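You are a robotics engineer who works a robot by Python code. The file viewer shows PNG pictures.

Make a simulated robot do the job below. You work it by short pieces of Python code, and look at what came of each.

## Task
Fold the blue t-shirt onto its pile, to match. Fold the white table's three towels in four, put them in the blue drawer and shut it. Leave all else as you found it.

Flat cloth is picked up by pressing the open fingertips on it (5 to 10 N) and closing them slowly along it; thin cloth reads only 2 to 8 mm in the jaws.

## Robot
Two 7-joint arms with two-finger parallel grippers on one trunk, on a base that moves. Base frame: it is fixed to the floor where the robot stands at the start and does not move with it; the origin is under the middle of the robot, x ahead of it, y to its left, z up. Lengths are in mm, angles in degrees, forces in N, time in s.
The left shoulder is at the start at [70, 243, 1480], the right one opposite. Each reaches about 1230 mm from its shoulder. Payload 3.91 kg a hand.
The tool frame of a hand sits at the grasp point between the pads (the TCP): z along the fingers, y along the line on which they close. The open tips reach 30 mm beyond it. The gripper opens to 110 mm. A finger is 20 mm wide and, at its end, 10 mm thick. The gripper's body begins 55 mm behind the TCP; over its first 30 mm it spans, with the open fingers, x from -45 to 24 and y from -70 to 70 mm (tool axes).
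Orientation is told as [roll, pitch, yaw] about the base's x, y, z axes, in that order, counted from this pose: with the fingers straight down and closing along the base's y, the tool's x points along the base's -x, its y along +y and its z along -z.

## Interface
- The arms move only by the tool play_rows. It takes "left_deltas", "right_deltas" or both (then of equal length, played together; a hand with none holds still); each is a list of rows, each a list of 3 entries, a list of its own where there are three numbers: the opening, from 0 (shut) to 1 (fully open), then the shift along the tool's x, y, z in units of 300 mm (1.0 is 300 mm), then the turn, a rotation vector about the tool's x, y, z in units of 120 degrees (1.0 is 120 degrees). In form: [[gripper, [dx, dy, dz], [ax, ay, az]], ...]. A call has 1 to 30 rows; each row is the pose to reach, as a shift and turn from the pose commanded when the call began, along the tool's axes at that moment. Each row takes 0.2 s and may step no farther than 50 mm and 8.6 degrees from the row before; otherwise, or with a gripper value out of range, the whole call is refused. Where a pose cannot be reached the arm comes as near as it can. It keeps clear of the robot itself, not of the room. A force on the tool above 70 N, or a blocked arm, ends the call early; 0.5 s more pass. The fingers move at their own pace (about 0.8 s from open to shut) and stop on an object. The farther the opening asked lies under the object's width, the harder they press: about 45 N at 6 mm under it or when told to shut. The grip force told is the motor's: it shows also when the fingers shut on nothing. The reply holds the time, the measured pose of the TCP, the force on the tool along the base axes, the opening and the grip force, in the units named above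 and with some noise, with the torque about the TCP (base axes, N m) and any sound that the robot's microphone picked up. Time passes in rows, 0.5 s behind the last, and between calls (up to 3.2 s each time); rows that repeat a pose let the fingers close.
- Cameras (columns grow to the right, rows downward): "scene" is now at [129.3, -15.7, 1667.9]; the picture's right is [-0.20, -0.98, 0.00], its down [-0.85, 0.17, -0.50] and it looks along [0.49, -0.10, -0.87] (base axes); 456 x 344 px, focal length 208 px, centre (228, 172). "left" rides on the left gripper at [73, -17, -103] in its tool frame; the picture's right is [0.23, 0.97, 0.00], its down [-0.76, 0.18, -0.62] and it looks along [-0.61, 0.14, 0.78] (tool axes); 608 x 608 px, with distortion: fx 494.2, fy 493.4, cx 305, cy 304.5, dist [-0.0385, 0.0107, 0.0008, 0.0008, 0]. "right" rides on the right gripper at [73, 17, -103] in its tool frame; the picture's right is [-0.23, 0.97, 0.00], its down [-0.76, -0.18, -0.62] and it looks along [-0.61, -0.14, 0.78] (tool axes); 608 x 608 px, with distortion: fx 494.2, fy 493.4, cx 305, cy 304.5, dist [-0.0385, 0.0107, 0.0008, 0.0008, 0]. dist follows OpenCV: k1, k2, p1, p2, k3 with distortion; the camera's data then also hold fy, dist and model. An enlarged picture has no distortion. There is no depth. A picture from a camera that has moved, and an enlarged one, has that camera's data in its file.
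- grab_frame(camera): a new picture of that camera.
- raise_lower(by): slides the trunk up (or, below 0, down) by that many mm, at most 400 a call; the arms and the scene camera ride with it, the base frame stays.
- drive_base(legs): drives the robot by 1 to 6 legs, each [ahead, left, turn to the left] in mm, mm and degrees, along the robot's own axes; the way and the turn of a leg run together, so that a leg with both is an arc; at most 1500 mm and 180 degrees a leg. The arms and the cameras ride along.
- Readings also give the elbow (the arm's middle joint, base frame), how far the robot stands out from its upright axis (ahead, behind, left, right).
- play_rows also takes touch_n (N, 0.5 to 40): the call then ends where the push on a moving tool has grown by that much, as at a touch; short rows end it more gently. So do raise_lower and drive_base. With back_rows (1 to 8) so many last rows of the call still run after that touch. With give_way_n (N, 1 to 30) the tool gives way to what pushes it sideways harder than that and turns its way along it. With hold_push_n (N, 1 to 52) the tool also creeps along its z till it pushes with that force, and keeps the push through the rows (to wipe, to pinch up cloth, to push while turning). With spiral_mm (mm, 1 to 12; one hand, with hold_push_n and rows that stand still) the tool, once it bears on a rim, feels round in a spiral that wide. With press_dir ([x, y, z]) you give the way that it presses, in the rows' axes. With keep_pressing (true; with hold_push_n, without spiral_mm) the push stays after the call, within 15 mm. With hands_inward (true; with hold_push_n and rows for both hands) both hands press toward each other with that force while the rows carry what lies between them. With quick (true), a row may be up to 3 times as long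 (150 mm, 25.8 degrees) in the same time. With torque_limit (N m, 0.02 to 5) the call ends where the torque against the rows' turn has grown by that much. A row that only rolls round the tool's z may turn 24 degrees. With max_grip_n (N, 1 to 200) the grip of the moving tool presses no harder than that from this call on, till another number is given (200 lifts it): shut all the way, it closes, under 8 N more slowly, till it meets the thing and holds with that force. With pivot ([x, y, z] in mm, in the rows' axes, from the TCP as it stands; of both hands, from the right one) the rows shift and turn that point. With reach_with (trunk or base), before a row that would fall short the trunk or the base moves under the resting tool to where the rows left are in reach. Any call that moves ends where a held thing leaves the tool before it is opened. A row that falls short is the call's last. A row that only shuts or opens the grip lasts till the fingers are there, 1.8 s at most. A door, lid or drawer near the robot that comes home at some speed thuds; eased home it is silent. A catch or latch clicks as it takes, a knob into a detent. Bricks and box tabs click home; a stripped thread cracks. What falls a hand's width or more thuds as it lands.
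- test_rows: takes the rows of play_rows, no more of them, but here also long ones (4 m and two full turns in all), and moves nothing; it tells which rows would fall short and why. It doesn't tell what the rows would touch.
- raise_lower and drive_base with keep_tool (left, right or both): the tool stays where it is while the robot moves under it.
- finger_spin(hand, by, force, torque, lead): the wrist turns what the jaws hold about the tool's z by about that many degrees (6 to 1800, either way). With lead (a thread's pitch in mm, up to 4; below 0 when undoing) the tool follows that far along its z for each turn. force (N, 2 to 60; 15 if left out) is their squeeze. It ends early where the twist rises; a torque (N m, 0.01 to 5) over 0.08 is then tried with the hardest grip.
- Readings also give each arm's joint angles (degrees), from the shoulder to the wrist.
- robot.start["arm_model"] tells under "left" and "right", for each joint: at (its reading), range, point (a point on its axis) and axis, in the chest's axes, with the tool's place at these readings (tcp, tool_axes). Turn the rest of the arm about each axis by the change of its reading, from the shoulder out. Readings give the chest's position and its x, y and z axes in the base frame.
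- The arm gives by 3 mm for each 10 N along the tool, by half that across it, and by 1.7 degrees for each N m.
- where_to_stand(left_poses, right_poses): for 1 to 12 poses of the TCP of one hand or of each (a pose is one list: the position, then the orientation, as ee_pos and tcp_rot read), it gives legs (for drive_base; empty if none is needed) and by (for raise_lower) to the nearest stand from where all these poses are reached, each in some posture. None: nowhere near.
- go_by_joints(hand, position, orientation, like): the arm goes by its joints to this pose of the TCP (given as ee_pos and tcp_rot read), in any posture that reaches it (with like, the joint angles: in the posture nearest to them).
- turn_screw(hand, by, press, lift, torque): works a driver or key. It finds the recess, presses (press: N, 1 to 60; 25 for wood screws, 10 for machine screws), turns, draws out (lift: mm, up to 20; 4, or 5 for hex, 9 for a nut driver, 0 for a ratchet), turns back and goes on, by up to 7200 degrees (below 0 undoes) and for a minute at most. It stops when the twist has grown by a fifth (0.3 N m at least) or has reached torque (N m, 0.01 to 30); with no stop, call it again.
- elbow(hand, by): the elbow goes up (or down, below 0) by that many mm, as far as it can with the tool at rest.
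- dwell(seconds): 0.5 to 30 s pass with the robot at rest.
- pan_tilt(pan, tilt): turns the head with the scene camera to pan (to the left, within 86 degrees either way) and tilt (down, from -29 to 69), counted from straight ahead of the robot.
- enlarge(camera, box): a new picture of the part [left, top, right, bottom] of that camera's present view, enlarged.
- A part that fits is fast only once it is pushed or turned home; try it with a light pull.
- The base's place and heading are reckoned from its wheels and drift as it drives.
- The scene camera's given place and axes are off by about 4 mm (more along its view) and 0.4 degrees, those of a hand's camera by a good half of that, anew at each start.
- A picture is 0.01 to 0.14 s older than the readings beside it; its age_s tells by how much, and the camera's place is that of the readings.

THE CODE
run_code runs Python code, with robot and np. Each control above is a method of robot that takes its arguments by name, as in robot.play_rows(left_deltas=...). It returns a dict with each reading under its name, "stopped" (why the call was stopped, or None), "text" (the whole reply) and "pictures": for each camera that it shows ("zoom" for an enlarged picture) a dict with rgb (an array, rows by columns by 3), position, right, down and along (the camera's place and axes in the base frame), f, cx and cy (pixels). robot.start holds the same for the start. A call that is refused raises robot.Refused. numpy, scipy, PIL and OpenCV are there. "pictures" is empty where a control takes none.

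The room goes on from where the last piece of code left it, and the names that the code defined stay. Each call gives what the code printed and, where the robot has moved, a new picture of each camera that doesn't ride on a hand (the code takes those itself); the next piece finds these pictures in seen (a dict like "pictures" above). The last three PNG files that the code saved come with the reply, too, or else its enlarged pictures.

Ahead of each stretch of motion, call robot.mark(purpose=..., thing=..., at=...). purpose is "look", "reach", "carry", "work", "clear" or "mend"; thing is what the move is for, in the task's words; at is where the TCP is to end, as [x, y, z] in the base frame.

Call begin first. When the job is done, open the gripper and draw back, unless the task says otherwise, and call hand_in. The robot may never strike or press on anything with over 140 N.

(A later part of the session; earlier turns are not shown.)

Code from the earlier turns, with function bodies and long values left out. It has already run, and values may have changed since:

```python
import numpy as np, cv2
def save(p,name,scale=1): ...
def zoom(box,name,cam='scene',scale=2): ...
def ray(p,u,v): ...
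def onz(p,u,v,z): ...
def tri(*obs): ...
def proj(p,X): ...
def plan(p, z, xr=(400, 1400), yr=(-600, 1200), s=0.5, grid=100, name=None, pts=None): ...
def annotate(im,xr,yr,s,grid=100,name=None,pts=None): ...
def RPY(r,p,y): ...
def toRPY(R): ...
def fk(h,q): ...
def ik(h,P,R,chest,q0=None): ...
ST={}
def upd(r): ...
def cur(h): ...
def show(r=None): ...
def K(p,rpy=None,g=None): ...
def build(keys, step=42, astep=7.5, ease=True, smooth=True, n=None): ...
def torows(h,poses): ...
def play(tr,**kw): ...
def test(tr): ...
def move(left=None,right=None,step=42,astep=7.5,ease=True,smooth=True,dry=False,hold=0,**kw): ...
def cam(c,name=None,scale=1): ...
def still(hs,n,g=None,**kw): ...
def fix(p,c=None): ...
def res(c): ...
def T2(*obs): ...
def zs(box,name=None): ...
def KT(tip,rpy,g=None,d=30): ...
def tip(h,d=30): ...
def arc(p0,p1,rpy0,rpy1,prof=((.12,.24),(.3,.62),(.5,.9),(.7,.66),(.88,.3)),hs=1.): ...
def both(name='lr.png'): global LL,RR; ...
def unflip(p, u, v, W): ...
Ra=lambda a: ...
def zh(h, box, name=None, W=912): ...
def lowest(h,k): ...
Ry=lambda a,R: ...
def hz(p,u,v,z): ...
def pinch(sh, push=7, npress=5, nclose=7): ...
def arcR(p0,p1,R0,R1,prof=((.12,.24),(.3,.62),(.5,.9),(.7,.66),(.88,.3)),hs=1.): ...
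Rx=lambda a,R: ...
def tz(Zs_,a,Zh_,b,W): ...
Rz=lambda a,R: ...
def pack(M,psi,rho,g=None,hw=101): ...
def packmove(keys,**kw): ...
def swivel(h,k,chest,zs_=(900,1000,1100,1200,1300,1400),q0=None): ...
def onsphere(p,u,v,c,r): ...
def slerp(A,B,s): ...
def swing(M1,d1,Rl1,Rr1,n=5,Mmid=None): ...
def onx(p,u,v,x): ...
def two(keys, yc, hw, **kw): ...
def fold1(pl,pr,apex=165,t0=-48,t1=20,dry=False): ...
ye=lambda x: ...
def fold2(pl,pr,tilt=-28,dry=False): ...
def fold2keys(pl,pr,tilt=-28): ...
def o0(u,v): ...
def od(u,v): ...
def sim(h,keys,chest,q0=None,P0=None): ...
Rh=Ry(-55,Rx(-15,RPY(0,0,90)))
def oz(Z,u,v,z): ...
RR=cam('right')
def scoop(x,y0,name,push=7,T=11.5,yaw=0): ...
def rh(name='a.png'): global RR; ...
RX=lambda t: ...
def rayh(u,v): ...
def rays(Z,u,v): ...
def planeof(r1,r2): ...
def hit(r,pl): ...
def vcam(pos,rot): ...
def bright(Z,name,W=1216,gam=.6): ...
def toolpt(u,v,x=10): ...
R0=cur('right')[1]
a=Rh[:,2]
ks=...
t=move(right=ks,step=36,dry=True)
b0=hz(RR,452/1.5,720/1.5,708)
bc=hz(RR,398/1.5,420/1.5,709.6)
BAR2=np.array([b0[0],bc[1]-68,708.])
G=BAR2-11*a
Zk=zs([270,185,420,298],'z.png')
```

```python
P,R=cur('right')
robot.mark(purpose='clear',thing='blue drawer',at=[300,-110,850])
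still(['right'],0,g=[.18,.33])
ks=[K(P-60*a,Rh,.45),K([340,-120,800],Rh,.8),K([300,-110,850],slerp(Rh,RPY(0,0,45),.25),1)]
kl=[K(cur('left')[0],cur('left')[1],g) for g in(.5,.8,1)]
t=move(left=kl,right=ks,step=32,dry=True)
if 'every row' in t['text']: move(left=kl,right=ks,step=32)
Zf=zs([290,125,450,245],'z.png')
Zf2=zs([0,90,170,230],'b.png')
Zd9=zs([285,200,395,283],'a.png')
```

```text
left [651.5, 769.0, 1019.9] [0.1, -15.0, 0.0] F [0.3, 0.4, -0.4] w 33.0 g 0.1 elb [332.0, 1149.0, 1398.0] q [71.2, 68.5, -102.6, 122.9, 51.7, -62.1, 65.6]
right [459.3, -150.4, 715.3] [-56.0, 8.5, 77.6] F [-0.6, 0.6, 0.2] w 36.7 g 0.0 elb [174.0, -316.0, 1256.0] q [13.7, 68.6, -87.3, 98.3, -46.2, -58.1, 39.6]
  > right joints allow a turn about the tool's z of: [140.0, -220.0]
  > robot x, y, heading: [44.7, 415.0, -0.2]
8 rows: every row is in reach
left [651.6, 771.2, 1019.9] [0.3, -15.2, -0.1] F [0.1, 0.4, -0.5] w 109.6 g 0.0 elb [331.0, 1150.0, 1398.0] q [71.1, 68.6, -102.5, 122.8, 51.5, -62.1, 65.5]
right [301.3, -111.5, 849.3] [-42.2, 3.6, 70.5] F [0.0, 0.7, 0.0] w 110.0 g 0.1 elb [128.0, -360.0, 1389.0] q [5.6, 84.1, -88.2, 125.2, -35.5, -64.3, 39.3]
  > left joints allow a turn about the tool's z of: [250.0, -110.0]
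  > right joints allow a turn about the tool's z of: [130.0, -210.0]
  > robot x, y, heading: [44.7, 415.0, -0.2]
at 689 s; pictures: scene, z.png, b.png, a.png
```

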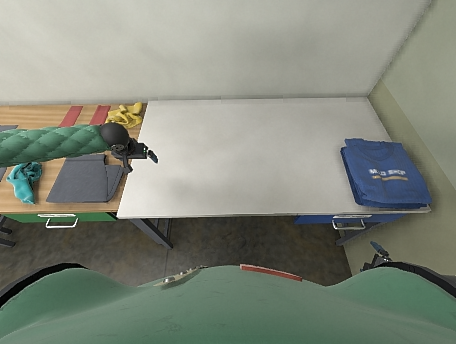

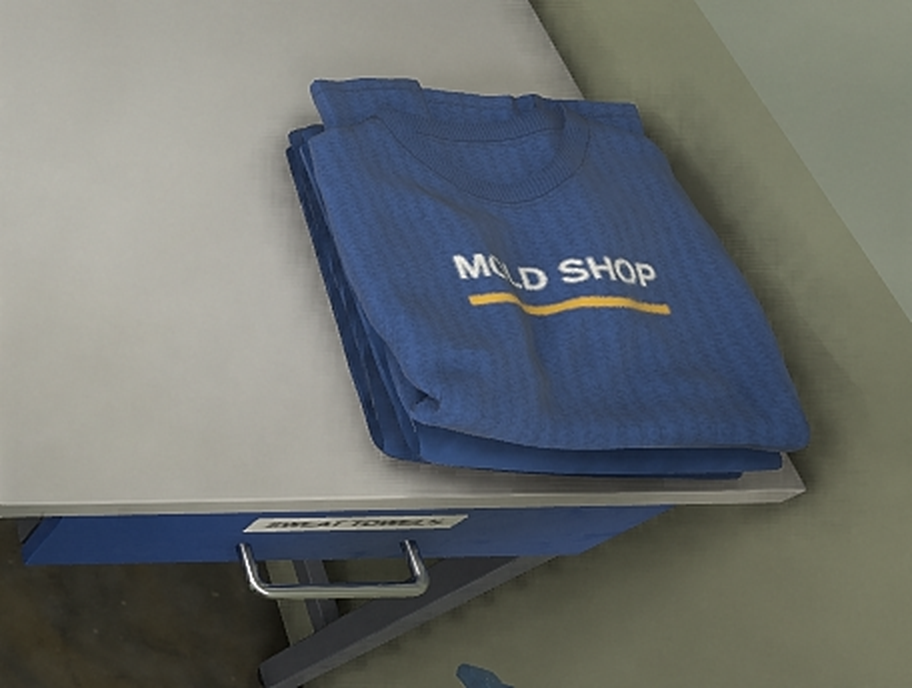

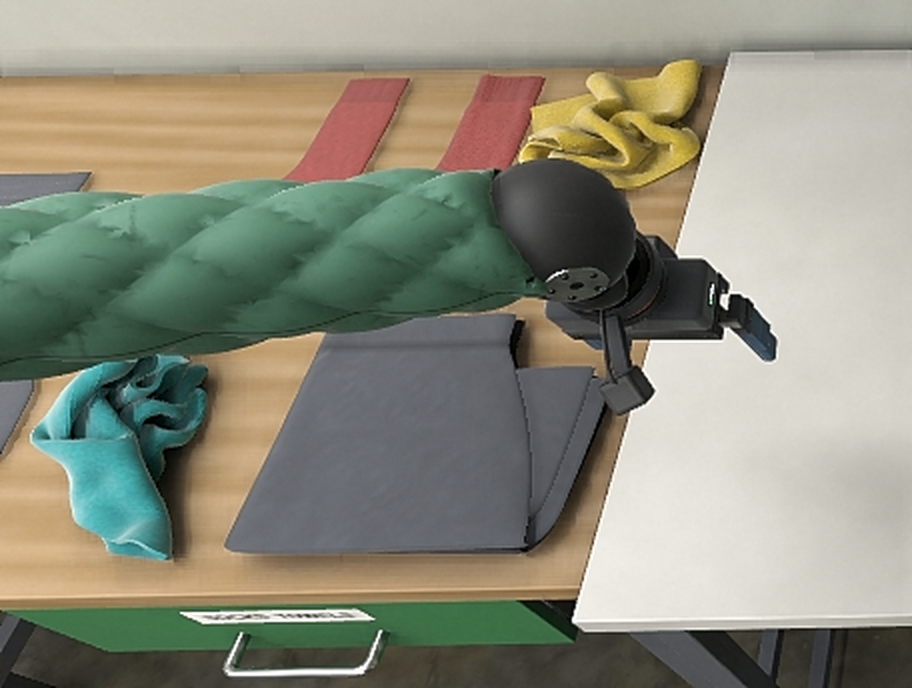

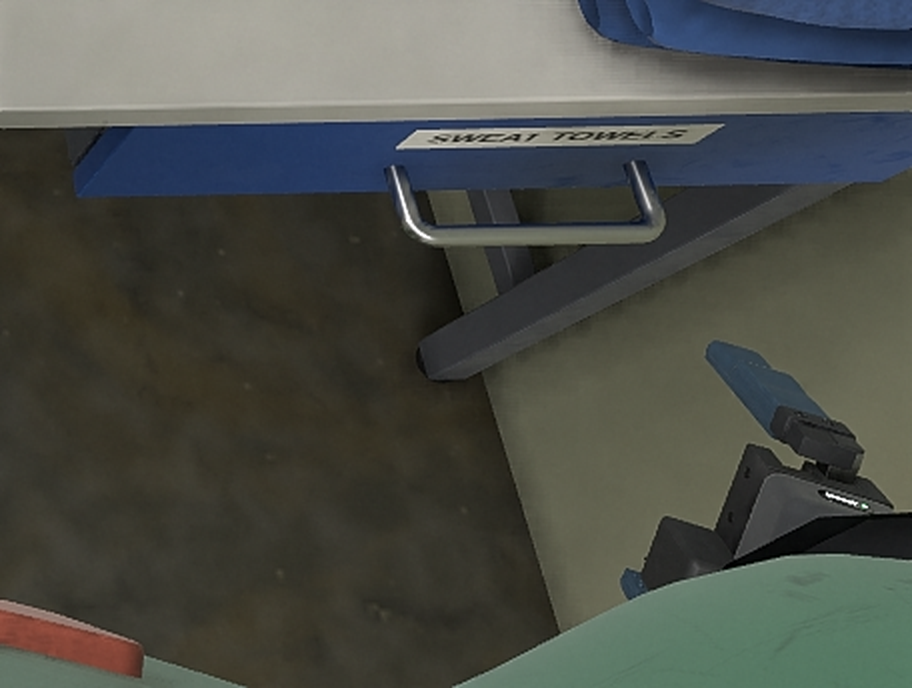

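Request:
hand_in()

```text
Handed in.
```

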